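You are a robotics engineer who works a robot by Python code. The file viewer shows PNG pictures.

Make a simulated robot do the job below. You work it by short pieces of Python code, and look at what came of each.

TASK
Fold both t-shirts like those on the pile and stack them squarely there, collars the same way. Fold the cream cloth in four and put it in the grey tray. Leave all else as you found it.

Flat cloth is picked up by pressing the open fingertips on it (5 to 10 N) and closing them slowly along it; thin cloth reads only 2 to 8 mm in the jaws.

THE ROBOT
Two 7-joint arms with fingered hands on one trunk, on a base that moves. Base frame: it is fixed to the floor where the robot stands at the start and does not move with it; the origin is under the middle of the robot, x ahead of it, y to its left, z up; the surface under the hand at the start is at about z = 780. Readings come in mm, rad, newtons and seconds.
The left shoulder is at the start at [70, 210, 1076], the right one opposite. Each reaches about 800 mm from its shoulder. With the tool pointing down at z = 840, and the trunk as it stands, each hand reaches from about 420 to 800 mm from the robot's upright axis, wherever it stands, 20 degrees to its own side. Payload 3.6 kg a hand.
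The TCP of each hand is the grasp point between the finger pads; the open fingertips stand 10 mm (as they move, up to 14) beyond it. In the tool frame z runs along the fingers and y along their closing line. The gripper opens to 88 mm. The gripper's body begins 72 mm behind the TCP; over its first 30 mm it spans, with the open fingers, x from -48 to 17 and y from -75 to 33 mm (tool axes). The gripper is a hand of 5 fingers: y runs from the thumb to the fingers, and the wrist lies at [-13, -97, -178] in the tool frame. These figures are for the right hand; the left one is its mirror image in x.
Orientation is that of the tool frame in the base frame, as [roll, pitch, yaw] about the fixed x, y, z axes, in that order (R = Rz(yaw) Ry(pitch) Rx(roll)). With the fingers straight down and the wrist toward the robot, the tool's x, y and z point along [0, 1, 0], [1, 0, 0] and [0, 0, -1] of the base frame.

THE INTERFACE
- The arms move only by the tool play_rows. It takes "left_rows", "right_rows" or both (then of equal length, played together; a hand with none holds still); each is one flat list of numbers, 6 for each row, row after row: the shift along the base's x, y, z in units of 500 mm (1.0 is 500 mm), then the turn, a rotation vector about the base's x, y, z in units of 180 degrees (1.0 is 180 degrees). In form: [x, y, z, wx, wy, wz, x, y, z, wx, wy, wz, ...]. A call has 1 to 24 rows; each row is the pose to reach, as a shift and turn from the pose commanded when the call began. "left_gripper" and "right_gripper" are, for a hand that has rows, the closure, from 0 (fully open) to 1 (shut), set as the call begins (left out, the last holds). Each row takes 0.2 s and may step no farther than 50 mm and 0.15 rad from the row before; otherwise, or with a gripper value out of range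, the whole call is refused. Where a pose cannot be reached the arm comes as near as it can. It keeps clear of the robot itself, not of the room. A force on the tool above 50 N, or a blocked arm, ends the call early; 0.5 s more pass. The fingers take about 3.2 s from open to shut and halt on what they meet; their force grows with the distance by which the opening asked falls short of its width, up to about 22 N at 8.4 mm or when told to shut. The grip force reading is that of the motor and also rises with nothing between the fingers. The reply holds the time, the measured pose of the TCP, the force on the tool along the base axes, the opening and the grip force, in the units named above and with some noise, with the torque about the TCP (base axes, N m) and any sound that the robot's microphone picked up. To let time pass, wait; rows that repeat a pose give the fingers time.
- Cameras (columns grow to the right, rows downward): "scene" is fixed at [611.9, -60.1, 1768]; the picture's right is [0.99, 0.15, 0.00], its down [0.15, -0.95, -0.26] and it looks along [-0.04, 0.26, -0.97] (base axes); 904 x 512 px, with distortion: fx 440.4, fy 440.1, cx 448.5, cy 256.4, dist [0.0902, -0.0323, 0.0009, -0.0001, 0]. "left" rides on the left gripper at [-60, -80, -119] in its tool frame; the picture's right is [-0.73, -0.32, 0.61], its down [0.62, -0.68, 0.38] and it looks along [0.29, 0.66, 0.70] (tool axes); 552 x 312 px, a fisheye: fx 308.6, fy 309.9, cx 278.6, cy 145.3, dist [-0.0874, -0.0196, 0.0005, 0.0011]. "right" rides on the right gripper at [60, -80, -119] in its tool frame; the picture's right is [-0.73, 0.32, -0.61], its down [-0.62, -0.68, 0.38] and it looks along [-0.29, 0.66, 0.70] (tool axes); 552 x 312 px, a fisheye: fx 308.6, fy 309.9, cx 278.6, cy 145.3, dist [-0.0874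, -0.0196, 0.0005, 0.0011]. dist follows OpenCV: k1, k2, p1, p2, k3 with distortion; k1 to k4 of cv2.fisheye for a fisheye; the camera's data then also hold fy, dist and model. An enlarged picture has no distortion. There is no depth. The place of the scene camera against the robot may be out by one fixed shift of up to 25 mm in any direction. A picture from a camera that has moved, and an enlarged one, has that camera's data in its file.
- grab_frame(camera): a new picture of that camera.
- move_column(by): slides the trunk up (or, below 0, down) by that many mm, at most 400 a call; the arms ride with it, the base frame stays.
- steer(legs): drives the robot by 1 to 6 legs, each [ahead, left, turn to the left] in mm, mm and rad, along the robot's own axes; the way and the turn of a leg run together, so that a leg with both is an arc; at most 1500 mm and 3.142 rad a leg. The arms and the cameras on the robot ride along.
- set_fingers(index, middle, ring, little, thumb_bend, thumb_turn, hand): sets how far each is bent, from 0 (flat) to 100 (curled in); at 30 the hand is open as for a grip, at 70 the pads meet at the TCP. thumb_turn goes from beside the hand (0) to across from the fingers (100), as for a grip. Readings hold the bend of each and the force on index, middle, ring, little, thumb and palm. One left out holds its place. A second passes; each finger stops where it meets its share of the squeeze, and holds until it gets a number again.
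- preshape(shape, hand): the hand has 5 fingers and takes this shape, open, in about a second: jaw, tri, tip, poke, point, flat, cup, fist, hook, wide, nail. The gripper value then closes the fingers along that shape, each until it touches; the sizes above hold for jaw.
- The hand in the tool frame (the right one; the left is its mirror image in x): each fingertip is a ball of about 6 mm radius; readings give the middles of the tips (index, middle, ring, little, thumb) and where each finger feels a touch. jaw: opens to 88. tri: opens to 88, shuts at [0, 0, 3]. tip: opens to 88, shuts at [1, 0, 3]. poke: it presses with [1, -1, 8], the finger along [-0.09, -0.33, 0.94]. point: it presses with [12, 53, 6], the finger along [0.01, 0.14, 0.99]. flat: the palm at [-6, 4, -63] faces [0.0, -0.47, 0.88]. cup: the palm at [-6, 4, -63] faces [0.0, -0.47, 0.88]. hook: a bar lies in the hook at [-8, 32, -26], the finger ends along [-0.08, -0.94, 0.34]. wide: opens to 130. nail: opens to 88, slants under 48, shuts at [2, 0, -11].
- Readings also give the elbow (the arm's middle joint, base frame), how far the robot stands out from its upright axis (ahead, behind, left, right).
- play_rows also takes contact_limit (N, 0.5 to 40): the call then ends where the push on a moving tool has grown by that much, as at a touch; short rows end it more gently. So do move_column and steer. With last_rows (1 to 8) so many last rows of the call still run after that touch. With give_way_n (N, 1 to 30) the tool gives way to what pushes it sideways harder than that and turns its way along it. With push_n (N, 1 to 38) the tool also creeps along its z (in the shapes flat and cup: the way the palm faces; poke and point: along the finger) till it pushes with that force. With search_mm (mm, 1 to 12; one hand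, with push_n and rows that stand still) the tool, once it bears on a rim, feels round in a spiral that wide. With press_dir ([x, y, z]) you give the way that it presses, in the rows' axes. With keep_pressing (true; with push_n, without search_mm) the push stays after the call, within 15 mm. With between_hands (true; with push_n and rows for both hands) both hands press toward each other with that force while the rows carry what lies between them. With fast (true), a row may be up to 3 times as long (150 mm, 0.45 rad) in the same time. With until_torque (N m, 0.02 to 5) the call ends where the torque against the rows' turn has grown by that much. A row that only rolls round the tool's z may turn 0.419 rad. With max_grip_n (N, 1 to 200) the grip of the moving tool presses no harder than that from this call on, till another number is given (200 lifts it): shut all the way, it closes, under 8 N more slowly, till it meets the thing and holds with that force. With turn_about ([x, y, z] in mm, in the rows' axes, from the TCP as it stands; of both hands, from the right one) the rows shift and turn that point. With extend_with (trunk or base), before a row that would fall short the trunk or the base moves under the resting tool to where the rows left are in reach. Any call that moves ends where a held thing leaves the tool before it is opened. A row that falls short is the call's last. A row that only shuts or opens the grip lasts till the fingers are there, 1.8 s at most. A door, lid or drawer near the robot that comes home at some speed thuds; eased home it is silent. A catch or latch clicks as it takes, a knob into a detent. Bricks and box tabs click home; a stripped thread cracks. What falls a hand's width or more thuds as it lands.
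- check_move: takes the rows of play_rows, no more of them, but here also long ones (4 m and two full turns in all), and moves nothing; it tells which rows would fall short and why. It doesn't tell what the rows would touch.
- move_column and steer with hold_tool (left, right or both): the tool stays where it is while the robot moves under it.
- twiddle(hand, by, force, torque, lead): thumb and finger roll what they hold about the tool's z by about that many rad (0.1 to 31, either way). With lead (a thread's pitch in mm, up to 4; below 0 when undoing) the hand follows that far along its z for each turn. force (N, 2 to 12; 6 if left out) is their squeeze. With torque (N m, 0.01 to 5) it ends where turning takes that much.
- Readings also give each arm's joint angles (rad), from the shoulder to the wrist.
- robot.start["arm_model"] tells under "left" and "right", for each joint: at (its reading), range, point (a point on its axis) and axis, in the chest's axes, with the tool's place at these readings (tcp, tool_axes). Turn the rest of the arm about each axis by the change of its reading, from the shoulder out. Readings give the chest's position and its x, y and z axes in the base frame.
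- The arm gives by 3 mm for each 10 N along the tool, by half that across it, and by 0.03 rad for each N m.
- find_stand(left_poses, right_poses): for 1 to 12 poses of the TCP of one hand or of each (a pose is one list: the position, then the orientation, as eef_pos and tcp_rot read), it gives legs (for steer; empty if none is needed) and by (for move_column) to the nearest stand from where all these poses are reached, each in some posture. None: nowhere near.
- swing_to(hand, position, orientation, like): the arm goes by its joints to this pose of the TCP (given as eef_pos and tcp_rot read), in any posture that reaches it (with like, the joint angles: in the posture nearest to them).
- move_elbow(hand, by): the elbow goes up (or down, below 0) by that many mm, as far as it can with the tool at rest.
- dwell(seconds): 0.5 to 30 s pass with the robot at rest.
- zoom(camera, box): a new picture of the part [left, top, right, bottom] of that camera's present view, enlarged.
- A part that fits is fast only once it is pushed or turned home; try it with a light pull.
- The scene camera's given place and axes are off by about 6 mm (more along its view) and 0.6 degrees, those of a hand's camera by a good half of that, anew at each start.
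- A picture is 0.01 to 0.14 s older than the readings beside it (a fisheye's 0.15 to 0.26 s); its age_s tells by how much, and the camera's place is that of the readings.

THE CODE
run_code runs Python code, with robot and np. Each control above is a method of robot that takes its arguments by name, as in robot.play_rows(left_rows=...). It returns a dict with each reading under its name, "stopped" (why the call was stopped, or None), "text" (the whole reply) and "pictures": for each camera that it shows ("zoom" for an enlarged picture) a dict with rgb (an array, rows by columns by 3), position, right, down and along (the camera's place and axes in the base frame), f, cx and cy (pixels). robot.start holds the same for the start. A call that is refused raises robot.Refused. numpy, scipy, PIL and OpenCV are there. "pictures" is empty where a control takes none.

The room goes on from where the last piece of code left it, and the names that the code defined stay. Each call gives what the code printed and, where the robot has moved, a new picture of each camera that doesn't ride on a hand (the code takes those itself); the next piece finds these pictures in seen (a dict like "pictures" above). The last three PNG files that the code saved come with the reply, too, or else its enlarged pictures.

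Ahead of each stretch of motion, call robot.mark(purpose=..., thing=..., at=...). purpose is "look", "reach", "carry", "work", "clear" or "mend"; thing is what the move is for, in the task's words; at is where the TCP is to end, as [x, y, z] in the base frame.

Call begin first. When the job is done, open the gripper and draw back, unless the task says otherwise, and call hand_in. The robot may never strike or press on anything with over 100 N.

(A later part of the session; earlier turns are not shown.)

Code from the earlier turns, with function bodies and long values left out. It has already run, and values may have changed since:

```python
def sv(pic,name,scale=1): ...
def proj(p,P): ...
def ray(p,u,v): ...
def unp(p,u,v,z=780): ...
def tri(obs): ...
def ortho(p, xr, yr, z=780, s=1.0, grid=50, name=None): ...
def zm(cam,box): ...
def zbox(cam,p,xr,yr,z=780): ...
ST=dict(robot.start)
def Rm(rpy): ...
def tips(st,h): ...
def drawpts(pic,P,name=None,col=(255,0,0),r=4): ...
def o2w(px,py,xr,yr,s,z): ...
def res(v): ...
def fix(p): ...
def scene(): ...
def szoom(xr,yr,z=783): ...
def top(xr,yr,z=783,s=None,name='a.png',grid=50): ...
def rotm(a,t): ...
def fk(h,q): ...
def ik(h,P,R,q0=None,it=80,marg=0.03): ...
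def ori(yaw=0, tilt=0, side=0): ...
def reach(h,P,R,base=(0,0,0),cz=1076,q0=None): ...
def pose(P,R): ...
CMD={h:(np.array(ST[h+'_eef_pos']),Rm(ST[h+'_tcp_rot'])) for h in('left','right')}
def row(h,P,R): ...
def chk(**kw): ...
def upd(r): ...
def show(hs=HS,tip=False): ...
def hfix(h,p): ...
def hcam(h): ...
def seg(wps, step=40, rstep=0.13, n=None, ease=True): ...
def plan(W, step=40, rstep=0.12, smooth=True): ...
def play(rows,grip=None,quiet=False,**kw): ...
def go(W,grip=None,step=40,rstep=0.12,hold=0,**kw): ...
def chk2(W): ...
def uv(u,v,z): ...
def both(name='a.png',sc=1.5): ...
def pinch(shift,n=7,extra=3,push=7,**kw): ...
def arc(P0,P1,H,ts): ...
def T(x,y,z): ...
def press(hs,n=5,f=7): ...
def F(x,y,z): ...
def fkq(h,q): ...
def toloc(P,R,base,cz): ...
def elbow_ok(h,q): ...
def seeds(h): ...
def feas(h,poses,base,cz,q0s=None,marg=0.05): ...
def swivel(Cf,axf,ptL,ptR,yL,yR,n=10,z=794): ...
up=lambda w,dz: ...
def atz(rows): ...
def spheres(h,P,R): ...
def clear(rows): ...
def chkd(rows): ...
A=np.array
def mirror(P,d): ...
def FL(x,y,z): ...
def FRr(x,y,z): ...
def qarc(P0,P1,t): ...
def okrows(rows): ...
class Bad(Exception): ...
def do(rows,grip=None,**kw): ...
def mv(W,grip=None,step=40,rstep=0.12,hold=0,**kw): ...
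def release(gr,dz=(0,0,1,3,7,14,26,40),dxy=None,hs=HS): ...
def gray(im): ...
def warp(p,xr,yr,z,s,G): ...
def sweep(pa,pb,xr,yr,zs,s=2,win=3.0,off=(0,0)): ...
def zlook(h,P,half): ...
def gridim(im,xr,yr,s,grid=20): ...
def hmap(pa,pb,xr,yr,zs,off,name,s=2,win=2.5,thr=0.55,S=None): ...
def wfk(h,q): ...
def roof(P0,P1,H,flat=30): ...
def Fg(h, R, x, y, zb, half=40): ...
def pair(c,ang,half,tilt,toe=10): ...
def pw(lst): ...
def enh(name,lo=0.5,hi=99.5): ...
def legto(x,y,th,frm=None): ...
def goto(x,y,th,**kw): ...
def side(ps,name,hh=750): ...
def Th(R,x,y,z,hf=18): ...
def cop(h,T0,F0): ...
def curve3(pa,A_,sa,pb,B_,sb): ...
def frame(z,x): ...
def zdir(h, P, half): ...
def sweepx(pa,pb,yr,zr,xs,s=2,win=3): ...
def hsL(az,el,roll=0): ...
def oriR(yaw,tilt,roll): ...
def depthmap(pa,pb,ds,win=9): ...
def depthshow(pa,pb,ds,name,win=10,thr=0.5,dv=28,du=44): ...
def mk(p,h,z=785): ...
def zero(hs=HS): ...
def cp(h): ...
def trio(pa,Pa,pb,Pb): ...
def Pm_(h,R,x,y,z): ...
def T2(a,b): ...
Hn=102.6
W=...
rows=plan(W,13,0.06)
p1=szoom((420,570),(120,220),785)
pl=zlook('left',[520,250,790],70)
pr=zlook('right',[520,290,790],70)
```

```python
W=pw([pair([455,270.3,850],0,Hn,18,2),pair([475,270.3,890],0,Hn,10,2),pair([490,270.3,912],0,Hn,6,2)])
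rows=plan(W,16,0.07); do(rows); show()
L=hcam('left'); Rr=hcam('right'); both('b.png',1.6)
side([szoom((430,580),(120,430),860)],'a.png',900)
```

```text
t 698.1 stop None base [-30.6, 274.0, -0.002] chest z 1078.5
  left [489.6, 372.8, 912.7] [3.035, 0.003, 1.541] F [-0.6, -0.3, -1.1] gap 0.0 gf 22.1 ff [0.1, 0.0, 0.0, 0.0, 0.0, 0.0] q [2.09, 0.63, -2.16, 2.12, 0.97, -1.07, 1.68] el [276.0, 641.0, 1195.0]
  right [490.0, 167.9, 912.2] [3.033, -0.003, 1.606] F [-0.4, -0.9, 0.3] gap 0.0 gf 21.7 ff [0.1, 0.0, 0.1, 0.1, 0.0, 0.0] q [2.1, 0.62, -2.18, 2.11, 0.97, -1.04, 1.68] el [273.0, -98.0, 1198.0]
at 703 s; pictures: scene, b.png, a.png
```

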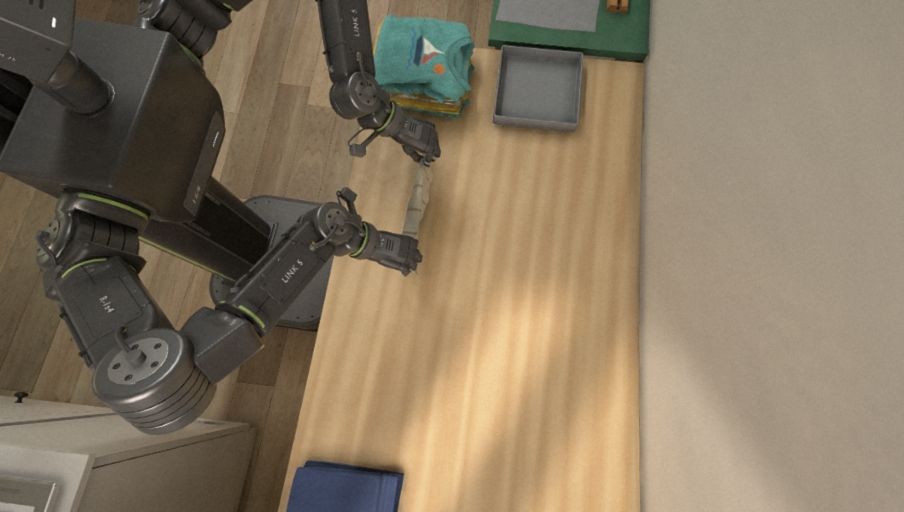

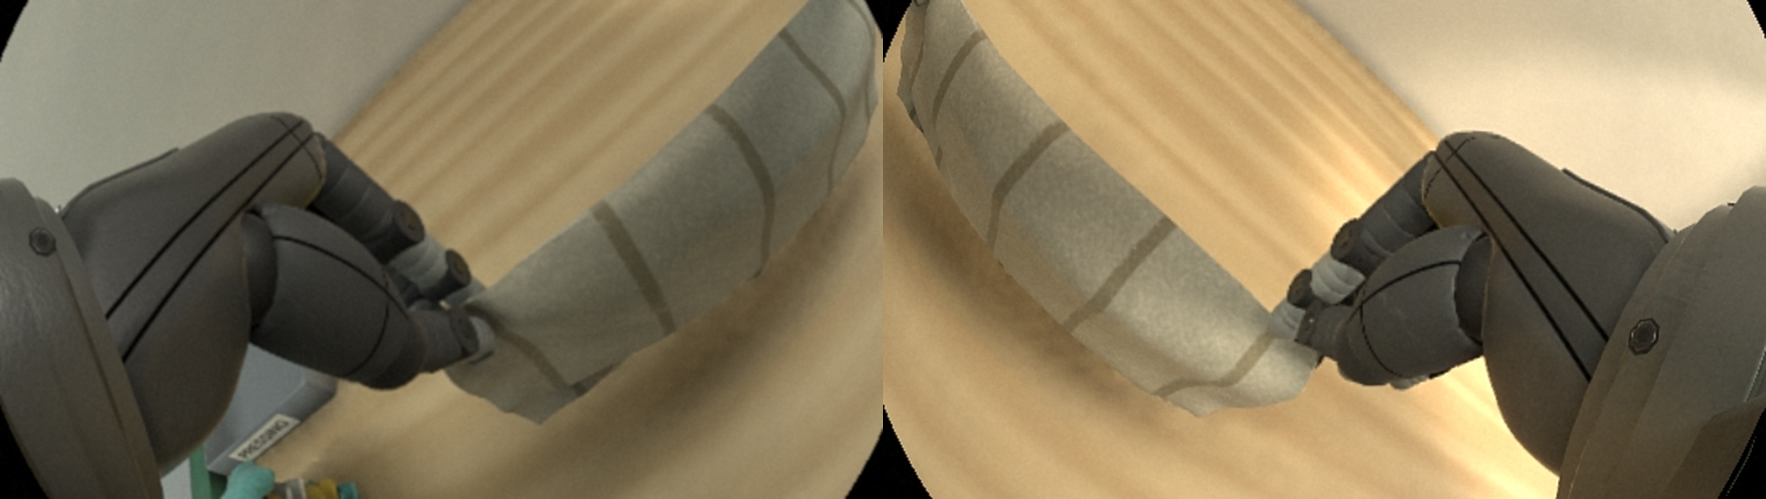

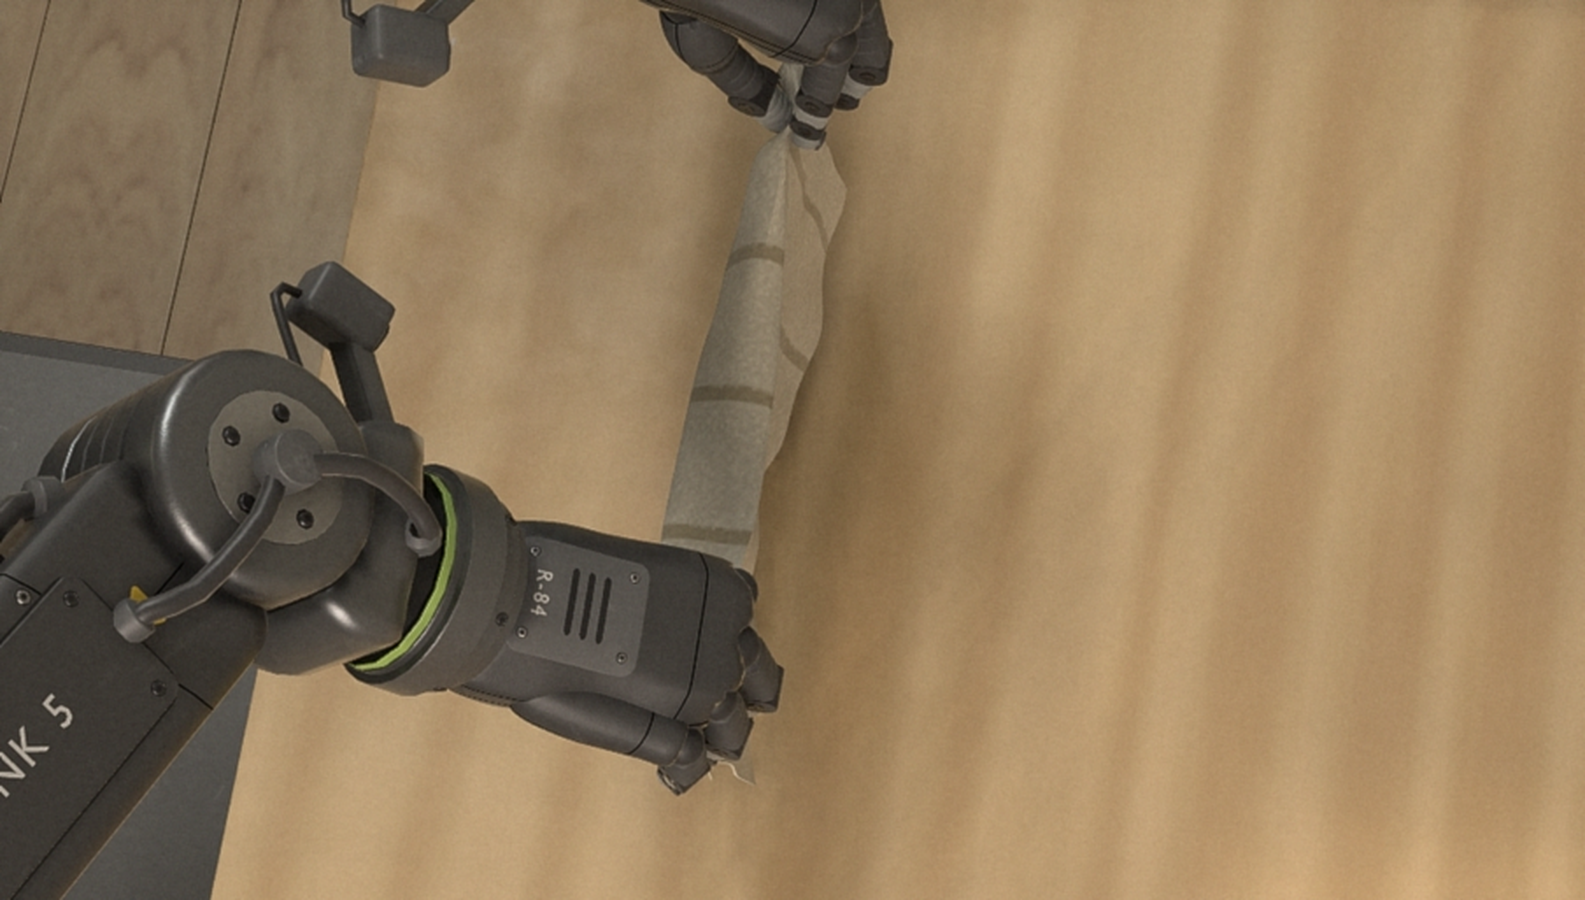

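```python
print('s2',T2((672,335),(935,115)),'top',T2((600,203),(980,33)))
print('s3 bottom',T2((762,272),(992,245)),'belly',T2((768,195),(1000,192)),'top',T2((715,107),(1065,123)))
print('s4 bottom',T2((830,192),(1072,332)),'belly',T2((842,108),(1105,295)),'top',T2((783,30),(1170,220)))
pl=zlook('left',[490,340,820],50); pr=zlook('right',[490,200,820],50); side([pl,pr],'b.png',700); enh('b.png')
pl2=zlook('left',[490,200,820],50); pr2=zlook('right',[490,350,820],50); side([pl2,pr2],'c.png',700); enh('c.png')
side([szoom((460,540),(130,200),820)],'a.png',700)
```

```text
s2 (array([462., 323., 880.]), 5.9) top (array([483., 317., 918.]), 0.5)
s3 bottom (array([471., 279., 830.]), 1.6) belly (array([464., 273., 890.]), 0.5) top (array([489., 269., 908.]), 0.5)
s4 bottom (array([471., 226., 827.]), 0.2) belly (array([464., 223., 888.]), 0.9) top (array([492., 221., 905.]), 0.2)
at 714 s; pictures: b.png, c.png, a.png
```

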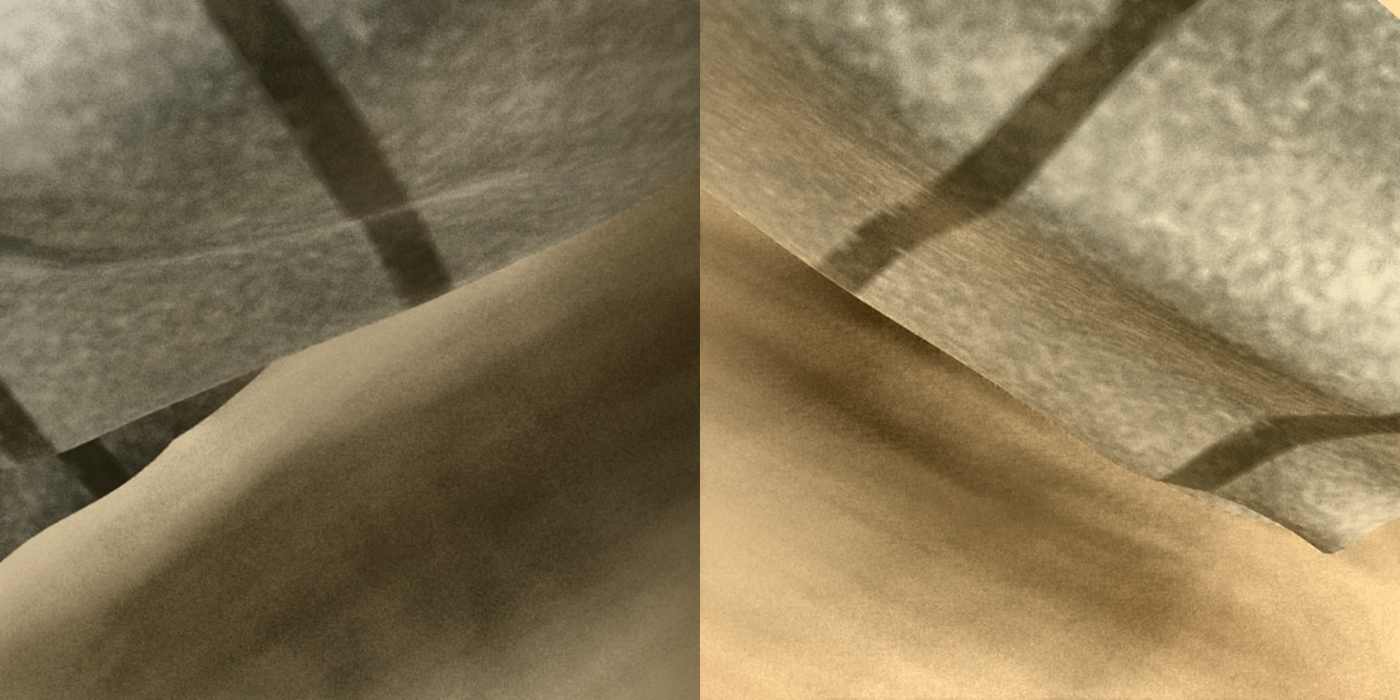

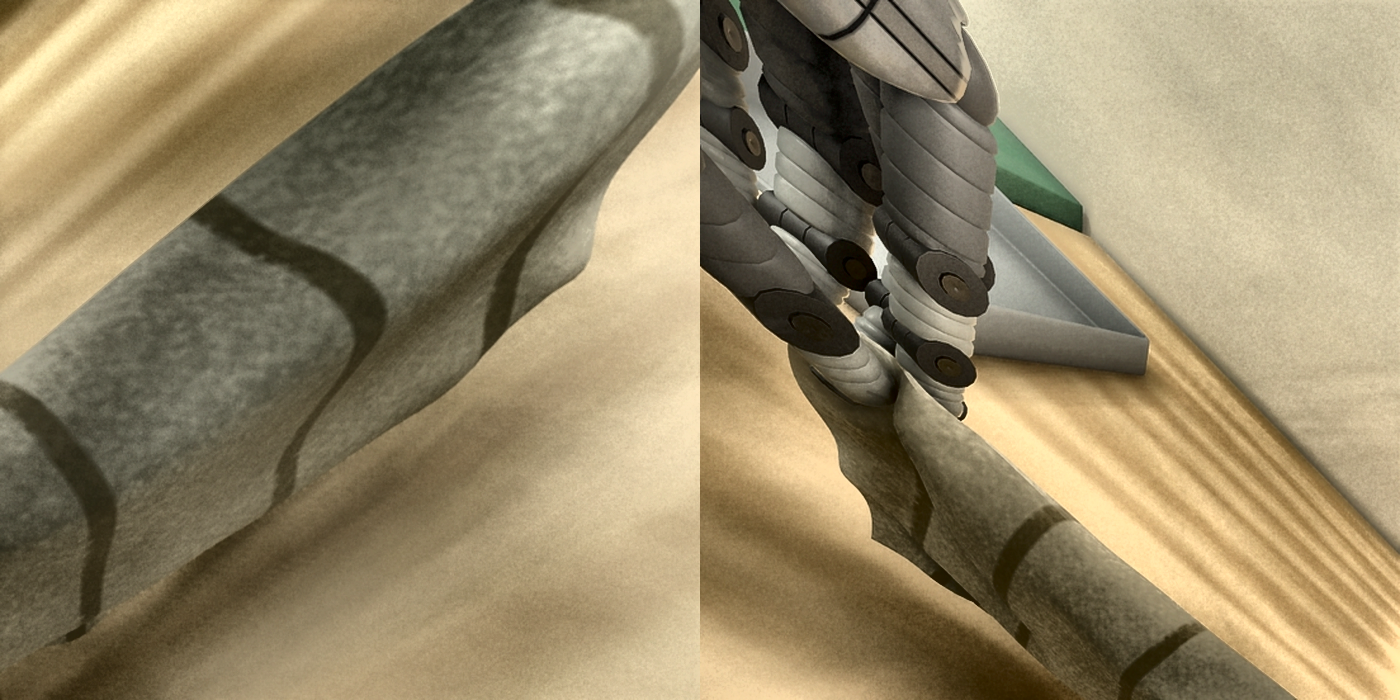

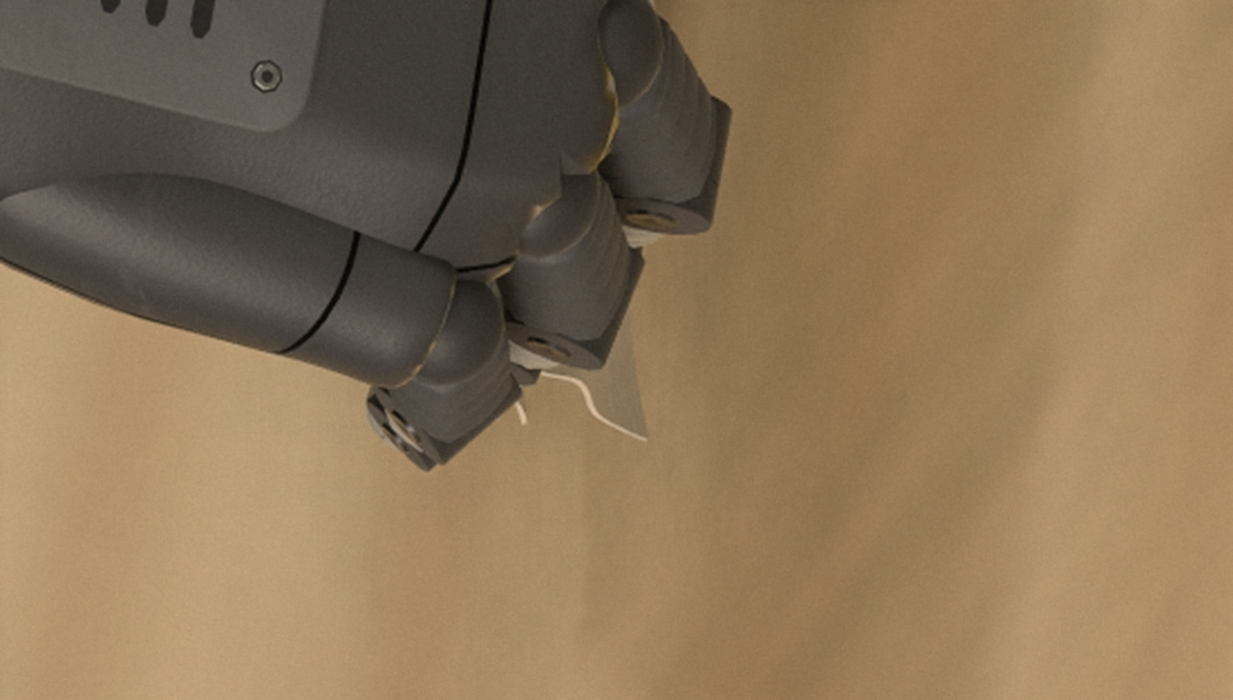

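```python
robot.mark(purpose='work',thing='cream cloth, lay the first fold flat',at=[628,168,797])
W=pw([pair([505,270.3,886],0,Hn,0,2),pair([545,270.3,853],0,Hn,-9,2),pair([590,270.3,823],0,Hn,-18,2),pair([622,270.3,805],0,Hn,-24,2),pair([630,270.3,799],0,Hn,-25,2)])
rows=plan(W,13,0.06); chkd(rows); do(rows); show()
both('b.png',1.6); top((480,730),(120,420),784,name='a.png',grid=25)
```

```text
every row is in reach
rows 15 clear (np.float64(50.8), 14)
t 720.1 stop None base [-30.6, 274.0, -0.002] chest z 1078.3
  left [630.8, 372.8, 798.1] [-2.702, -0.002, 1.53] F [-0.3, -0.3, 0.2] gap 0.0 gf 22.3 ff [0.1, 0.1, 0.0, 0.0, 0.0, 0.0] q [1.55, 0.11, -1.96, 0.6, 1.8, -1.15, 0.45] el [347.0, 487.0, 1062.0]
  right [630.2, 167.6, 798.8] [-2.702, 0.002, 1.608] F [0.0, -1.7, 0.7] gap 0.0 gf 22.4 ff [0.1, 0.0, 0.0, 0.0, 0.0, 0.0] q [1.56, 0.1, -1.97, 0.59, 1.81, -1.14, 0.44] el [345.0, 56.0, 1062.0]
ortho a.png (480, 730) (120, 420) s 3.333
at 720 s; pictures: scene, b.png, a.png
```

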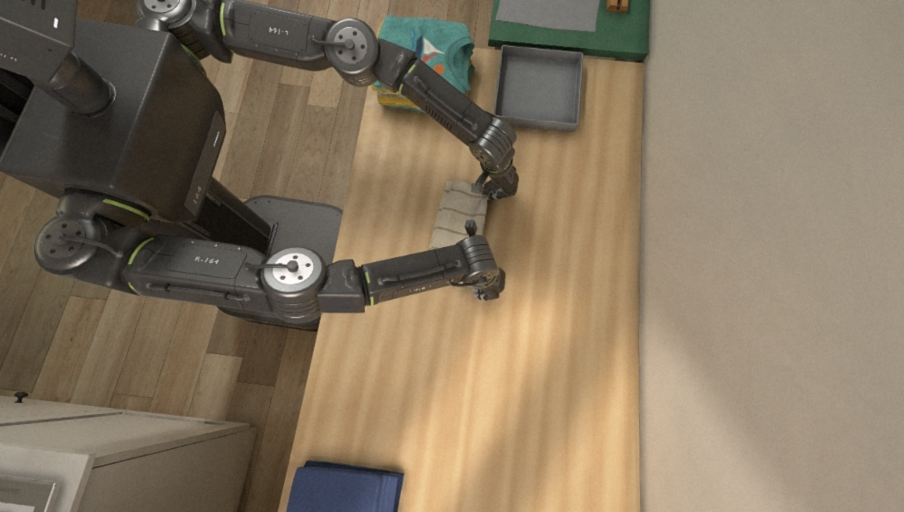

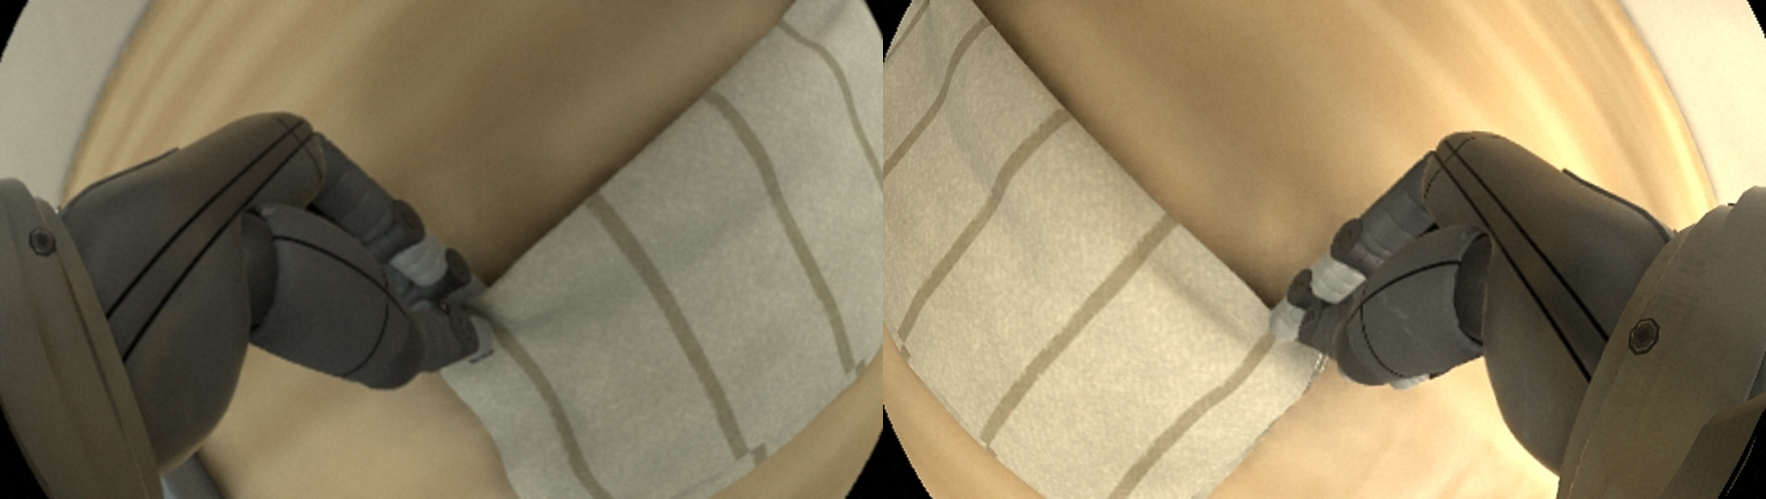

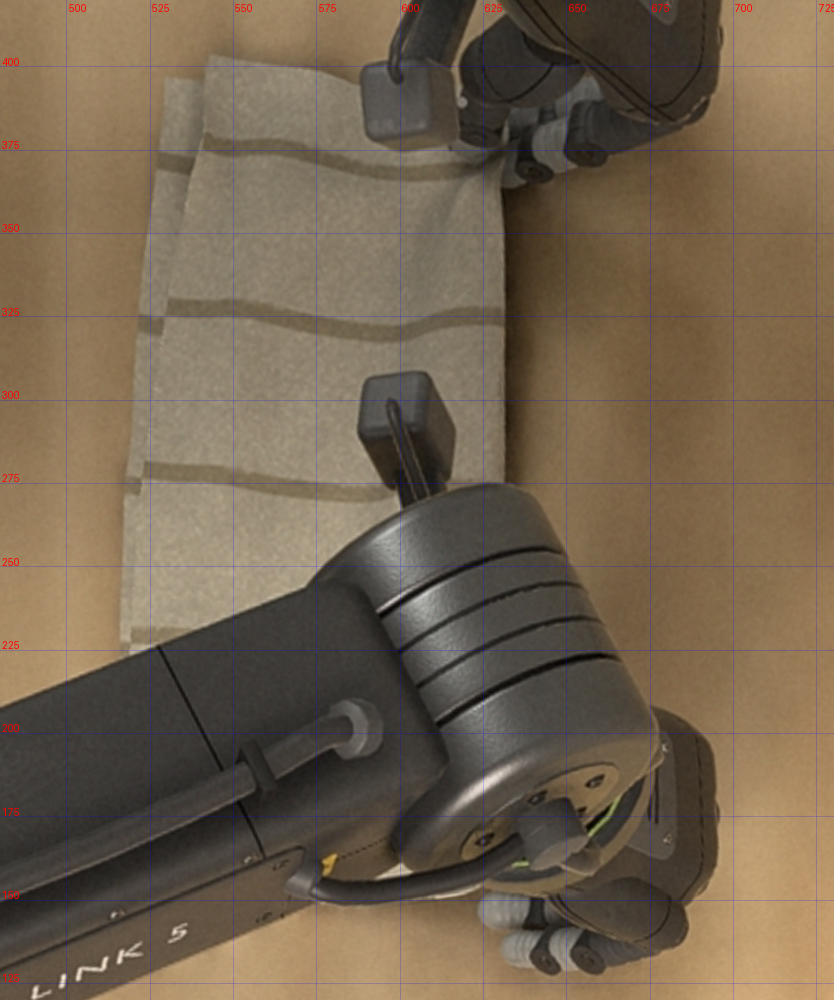

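```python
robot.mark(purpose='clear',thing='cream cloth',at=[690,200,880])
L=[pair([x,270.3,z],0,Hn,t,2) for x,z,t in ((630,800,-25),(630,801,-25),(631,802,-24),(633,803,-23),(637,805,-21),(643,809,-19),(651,817,-15))]
play(pw(L),{'left':0.62,'right':0.62},quiet=True)
W={'left':[(A([662,385,845.]),ori(-8,-8)),(A([660,440,890.]),ori(-35,0))],'right':[(A([668,170,845.]),ori(12,-8)),(A([700,200,890.]),ori(55,0))]}
mv(W,step=25,rstep=0.11); show()
top((480,730),(120,420),786,name='a.png',grid=25); both('b.png',1.6)
```

```text
right hand would fall short: row 8, 9 (row 8: the arm is stretched; short by 8.0 mm and 0.105 rad; no clear posture reaches the last pose from here; it does with the base 100.0 mm ahead and 0.0 to the left; it does with the tool turned by [0.087, -0.524, 0.0] rad about the base axes; with extend_with the robot looks for a place from which the rows are in reach)
Traceback (most recent call last):
  File "code253", line 5, in <module>
    mv(W,step=25,rstep=0.11); show()
    ~~^^^^^^^^^^^^^^^^^^^^^^
  File "code52", line 18, in mv
    return do(rows,grip,**kw)
  File "code52", line 11, in do
    if not okrows(rows): raise Bad('not played')
                         ^^^^^^^^^^^^^^^^^^^^^^^
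Bad: not played
at 722 s; pictures: scene
```

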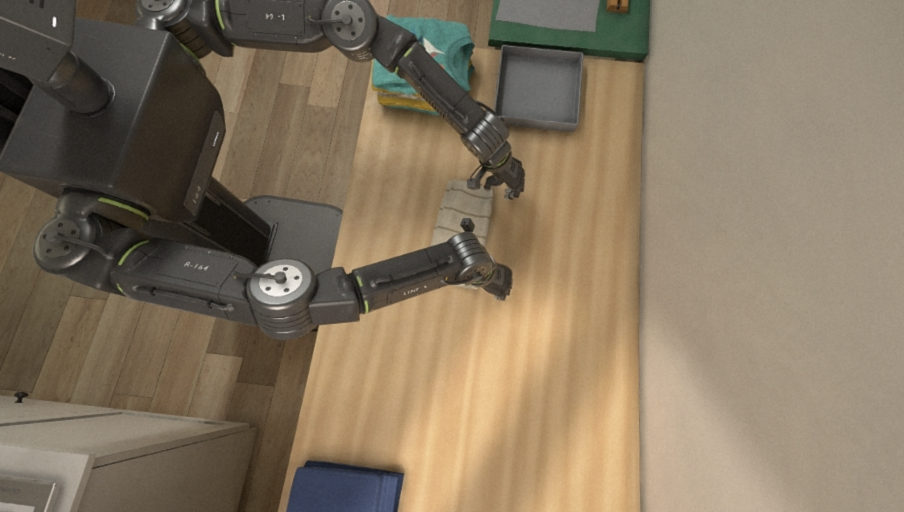

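```python
robot.mark(purpose='reach',thing='cream cloth, left end',at=[572,383,791])
W={'left':[(A([645,385,850.]),ori(-8,-8)),(A([560,430,900.]),ori(-35,-2)),(A([450,480,920.]),ori(-65,0))],
   'right':[(A([645,175,850.]),ori(10,-8)),(A([530,225,895.]),ori(48,-2)),(A([392,300,890.]),ori(86,0))]}
rows=plan(W,35,0.12); chkd(rows); do(rows,{'left':0.66,'right':0.66}); show()
top((480,730),(120,420),786,name='a.png',grid=25)
```

```text
every row is in reach
rows 13 clear (np.float64(66.5), 0)
t 726.2 stop None base [-30.6, 274.0, -0.002] chest z 1077.9
  left [449.9, 480.3, 919.5] [-3.142, 0.004, 0.435] F [0.3, -0.6, -0.4] gap 30.3 gf 0.0 ff [0.1, 0.1, 0.1, 0.0, 0.1, 0.0] q [1.9, 1.15, -1.91, 1.92, 1.98, -0.9, -0.5] el [186.0, 750.0, 1118.0]
  right [392.1, 300.6, 890.2] [3.142, -0.003, 3.07] F [1.1, -0.9, 0.6] gap 28.1 gf 0.1 ff [0.1, 0.0, 0.0, 0.0, 0.0, 0.1] q [1.79, 0.53, -1.85, 1.95, 1.8, -0.71, -0.19] el [311.0, -71.0, 1130.0]
ortho a.png (480, 730) (120, 420) s 3.333
at 726 s; pictures: scene, a.png
```

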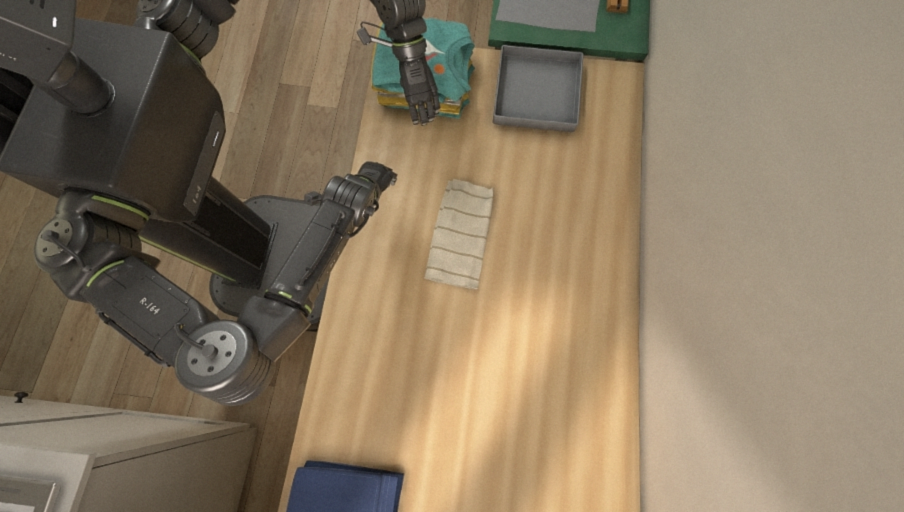

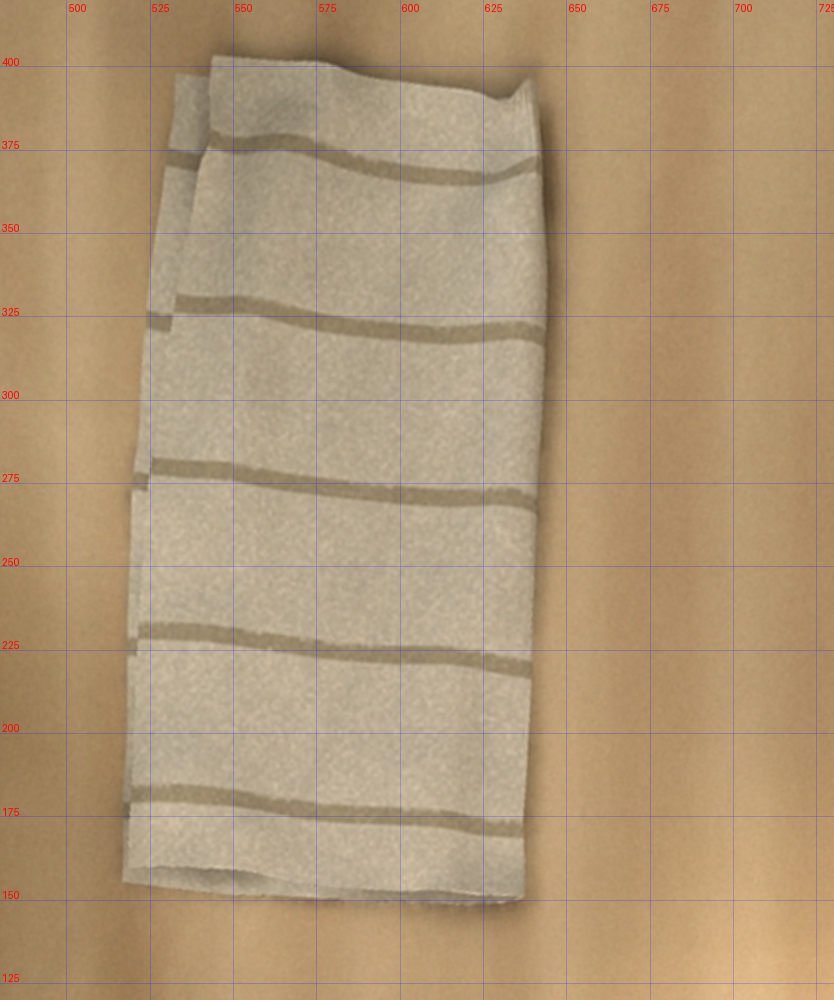

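```python
r=goto(150,274,-0.002); print(ST['robot x, y, heading'],CMD['right'][0],CMD['left'][0])
RR=ori(86,0.3)
W={'right':[(A([578,365,868.]),RR),(A([581,389,828.]),RR)],'left':[(A([645,505,920.]),ori(-75,0)),(A([655,520,920.]),ori(-85,0))]}
rows=plan(W,25,0.1); chkd(rows); do(rows); show(tip=True); zero()
pr=zlook('right',[581,389,785],85); side([mk(pr,'right',783)],'b.png',700); 
ortho(pr,(520,660),(340,430),783,6,10,'a.png')
```

```text
[149.1, 267.5, -0.008] [576.3 299.  889.6] [634.7 478.2 919.1]
every row is in reach
rows 5 clear (np.float64(61.3), 2)
t 729.8 stop None base [149.1, 267.5, -0.008] chest z 1078.4
  left [653.9, 519.7, 920.5] [3.135, 0.002, 0.086] F [-0.4, -0.6, -0.3] gap 30.3 gf 0.2 ff [0.0, 0.0, 0.0, 0.0, 0.0, 0.0] q [1.8, 1.09, -1.81, 1.63, 2.24, -1.18, -1.09] el [389.0, 739.0, 1109.0]
    tips [[650.7, 499.1, 917.5], [665.7, 500.6, 917.7], [678.8, 500.9, 920.9], [691.9, 499.8, 930.1], [651.9, 541.3, 918.3]]
  right [579.9, 389.2, 828.5] [3.135, 0.0, 3.068] F [0.2, -0.5, 0.4] gap 28.1 gf 0.1 ff [0.0, 0.0, 0.0, 0.1, 0.1, 0.1] q [1.68, 0.22, -1.92, 1.72, 1.66, -0.58, -0.05] el [525.0, 18.0, 1100.0]
    tips [[575.3, 409.9, 824.6], [590.7, 409.4, 825.7], [605.4, 407.9, 828.7], [618.2, 409.2, 838.3], [577.8, 367.2, 825.8]]
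at 730 s; pictures: scene, b.png, a.png
```

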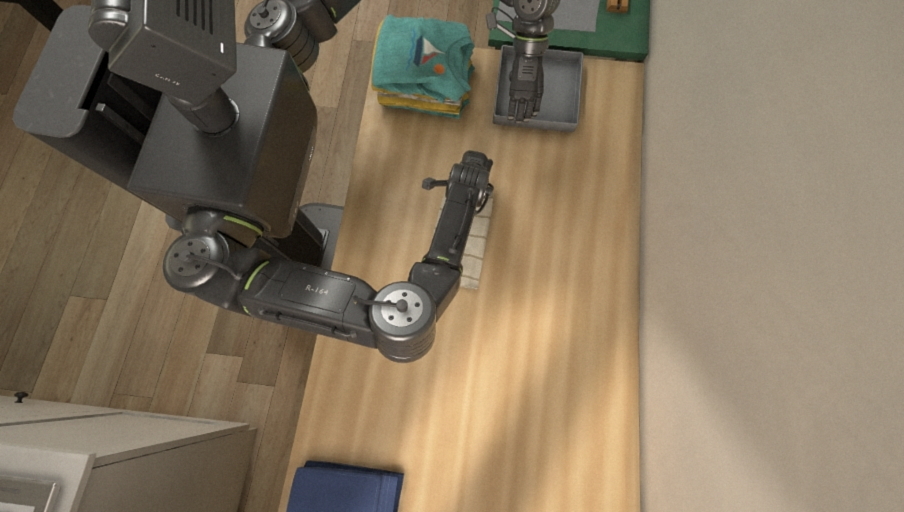

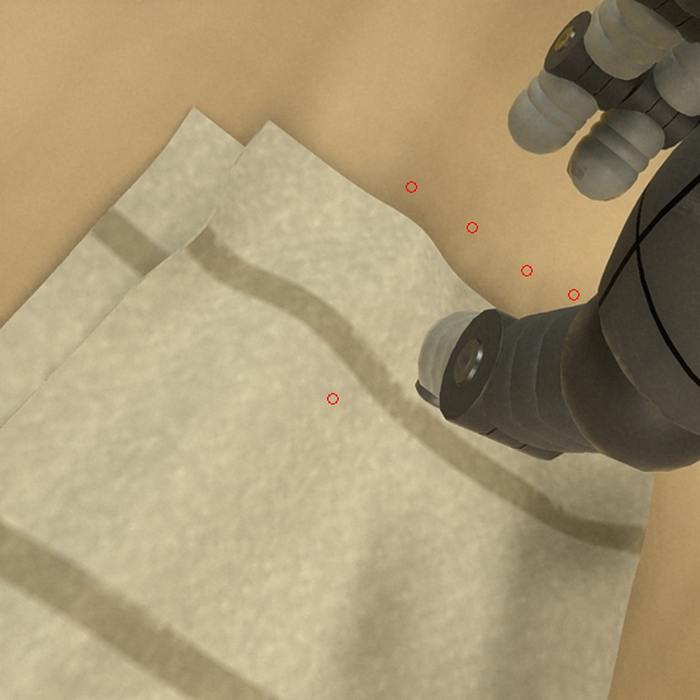

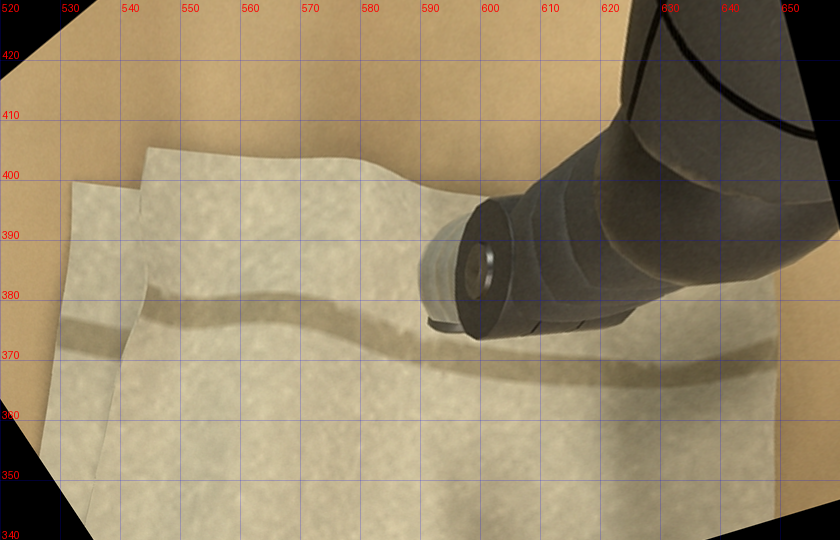

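```python
RR=ori(86,0.0)
mv({'right':[(A([584,391,794.]),RR)]},step=12)
press(['right'],5,7.5); show(['right']); cp('right')
pr=zlook('right',[584,389,785],85); side([pr],'b.png',700)
```

```text
t 732.5 stop None base [149.1, 267.5, -0.008] chest z 1078.4
  right [584.5, 391.0, 790.8] [-3.138, 0.0, 3.077] F [-0.6, -1.1, 6.2] gap 30.3 gf 0.1 ff [3.5, 0.4, 0.0, 0.1, 0.0, 0.0] q [1.59, 0.19, -1.94, 1.65, 1.62, -0.56, -0.1] el [527.0, 27.0, 1075.0]
right centre of pressure (tool x,y) -2.3 13.2 F [ 0.8 -0.7 -5.8] T [-0.071 -0.006  0.03 ]
at 733 s; pictures: scene, b.png
```

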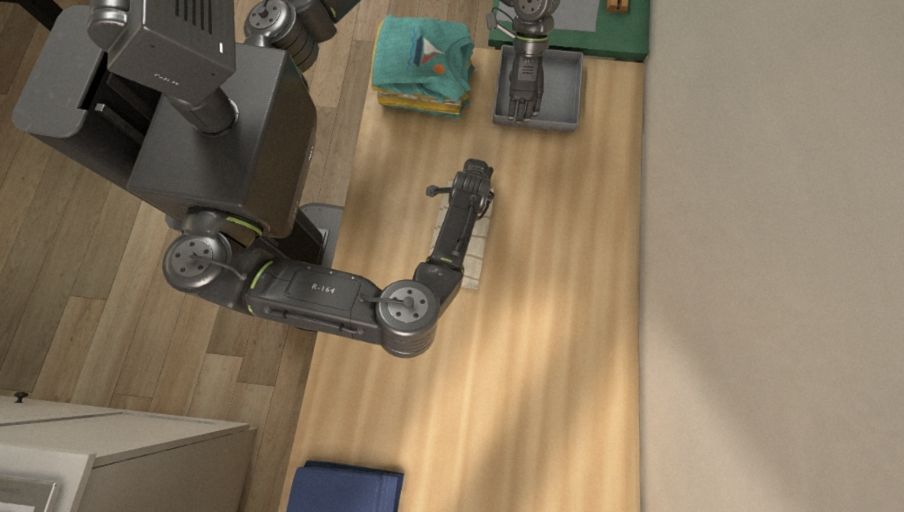

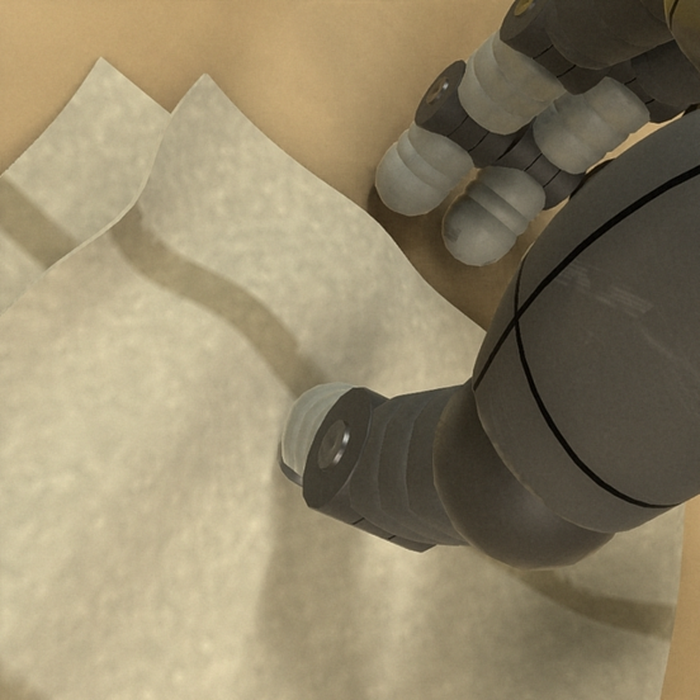

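```python
robot.mark(purpose='work',thing='cream cloth, second fold',at=[574,180,800])
n=6; RR=ori(86,0.6)
rows={'right':[(CMD['right'][0]+np.r_[(-14*RR[:,1])[:2],0]*min(1,(i+1)/n),RR) for i in range(n+3)]}
r=play(rows,grip={'right':1},push_n=8,quiet=True); show(['right'])
r0=CMD['right'][0].copy()
mv({'right':[(r0+[0,-1,10],ori(86,1)),(r0+[-1,-14,42],ori(86,4))]},step=10,rstep=0.05); show(['right'])
pr=zlook('right',CMD['right'][0]+[0,-10,-15],130); side([pr],'b.png',800)
```

```text
t 734.7 stop None base [149.1, 267.5, -0.008] chest z 1078.4
  right [583.7, 377.3, 791.3] [3.126, 0.005, 3.07] F [0.9, -1.5, 7.4] gap 0.0 gf 21.9 ff [0.0, 0.0, 0.0, 0.0, 0.0, 0.0] q [1.6, 0.24, -1.95, 1.7, 1.59, -0.54, -0.08] el [525.0, 10.0, 1075.0]
t 736.2 stop None base [149.1, 267.5, -0.008] chest z 1078.4
  right [582.4, 362.5, 830.9] [3.07, 0.0, 3.07] F [0.4, -1.4, 0.9] gap 0.0 gf 22.4 ff [0.1, 0.1, 0.0, 0.0, 0.0, 0.0] q [1.63, 0.35, -1.88, 1.8, 1.64, -0.56, -0.12] el [518.0, -20.0, 1088.0]
at 736 s; pictures: scene, b.png
```

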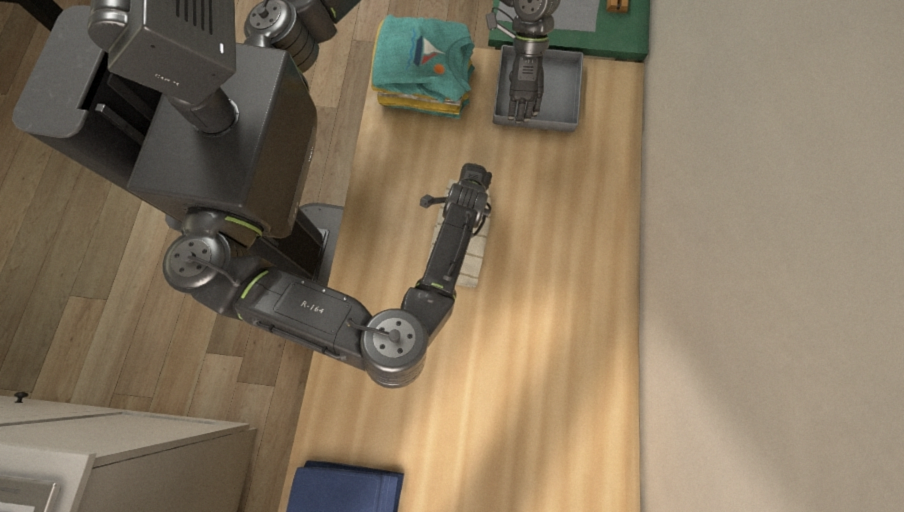

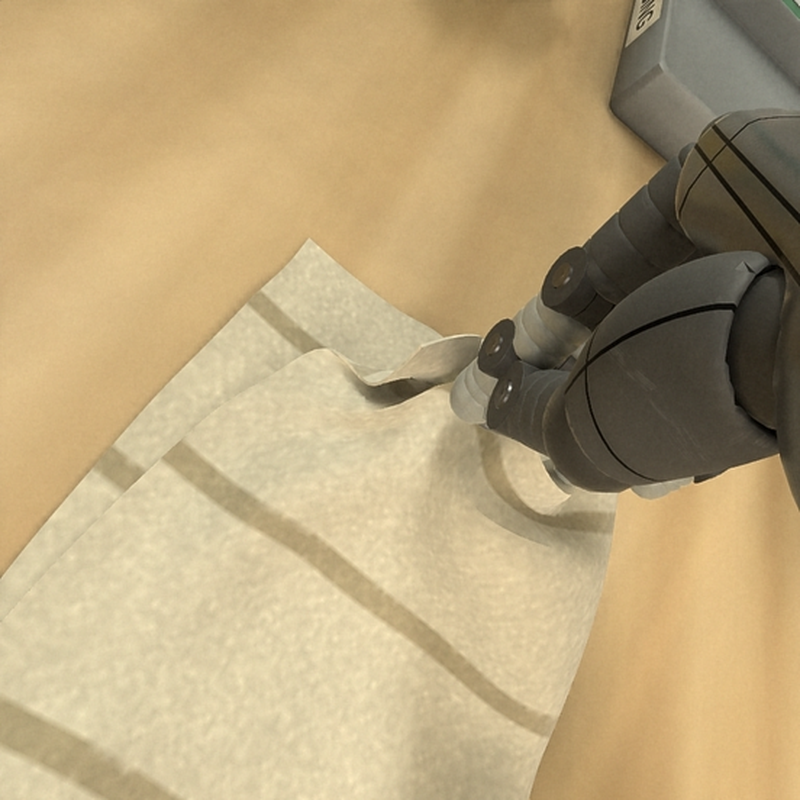

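```python
sc=pr['rgb'].shape[0]/800; print(unp(pr,310*sc,240*sc,781).round(0))
pl=zlook('left',[585,375,805],45); side([pl],'b.png',800); enh('b.png'); both('c.png',1.6)
```

```text
[536. 405. 781.]
at 736 s; pictures: b.png, c.png
```

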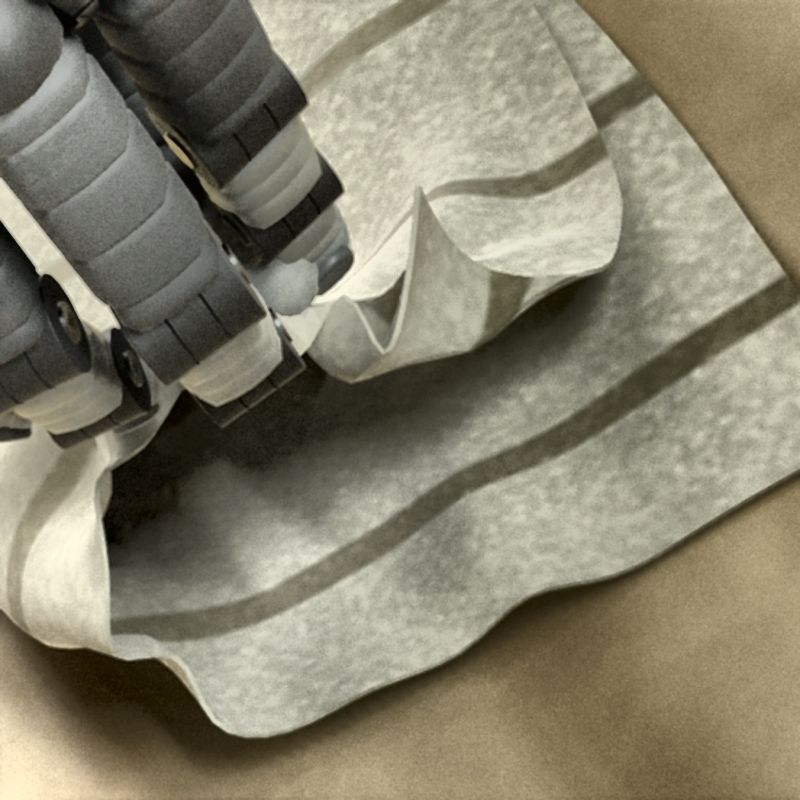

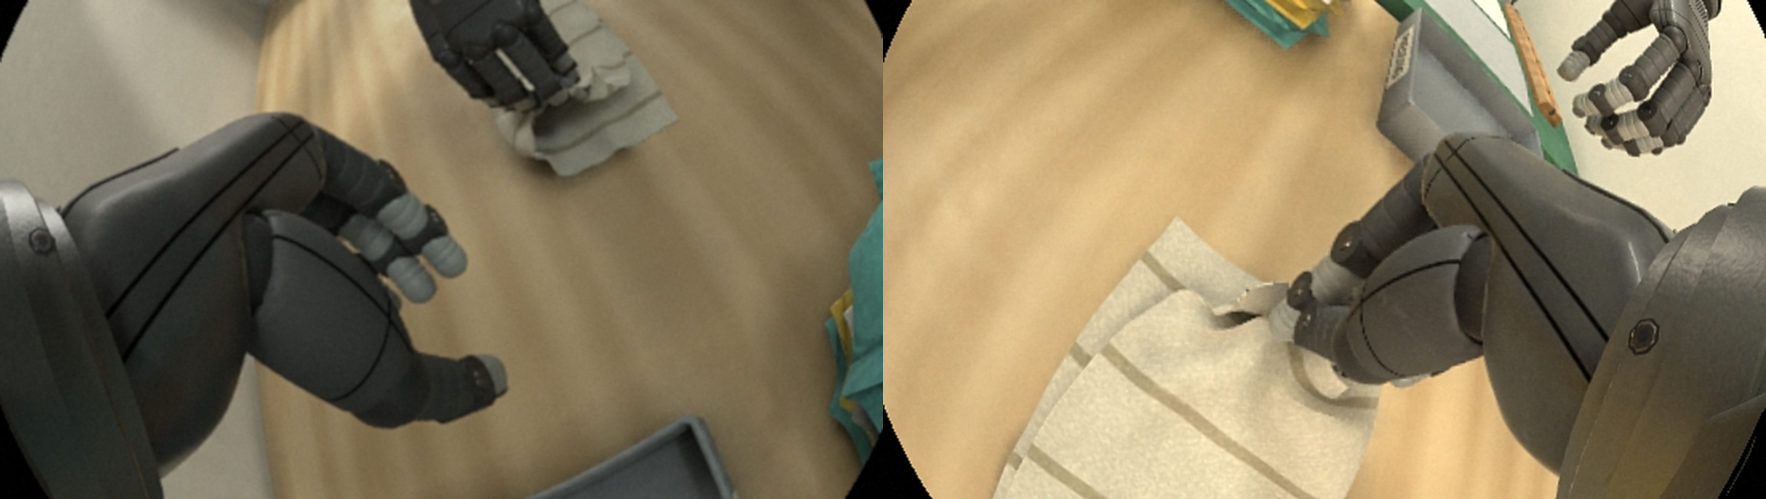

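```python
robot.mark(purpose='mend',thing='cream cloth, lay the top layer back',at=[583,440,830])
mv({'right':[(A([583,373,815.]),ori(86,-8)),(A([584,381,799.]),ori(86,-20))]},step=9,rstep=0.06)
rows={'right':[(A([584,y,z],float),ori(86,t)) for y,z,t in ((381,800,-20),(382,801,-20),(384,802,-18),(388,802,-14),(394,802,-9),(402,802,-3),(412,802,3),(423,803,7),(433,806,9),(440,818,8),(440,840,5))]}
do(rows,{'right':0.59}); show(['right'])
pl=zlook('left',[585,370,790],60); side([pl],'b.png',800); both('c.png',1.6)
```

```text
t 741.2 stop None base [149.1, 267.5, -0.008] chest z 1076.7
  right [584.2, 439.9, 839.7] [3.051, 0.0, 3.075] F [0.1, -0.1, 0.8] gap 37.3 gf 0.1 ff [0.0, 0.0, 0.0, 0.0, 0.0, 0.0] q [1.63, 0.12, -1.85, 1.61, 1.66, -0.56, -0.06] el [528.0, 49.0, 1088.0]
at 741 s; pictures: scene, b.png, c.png
```

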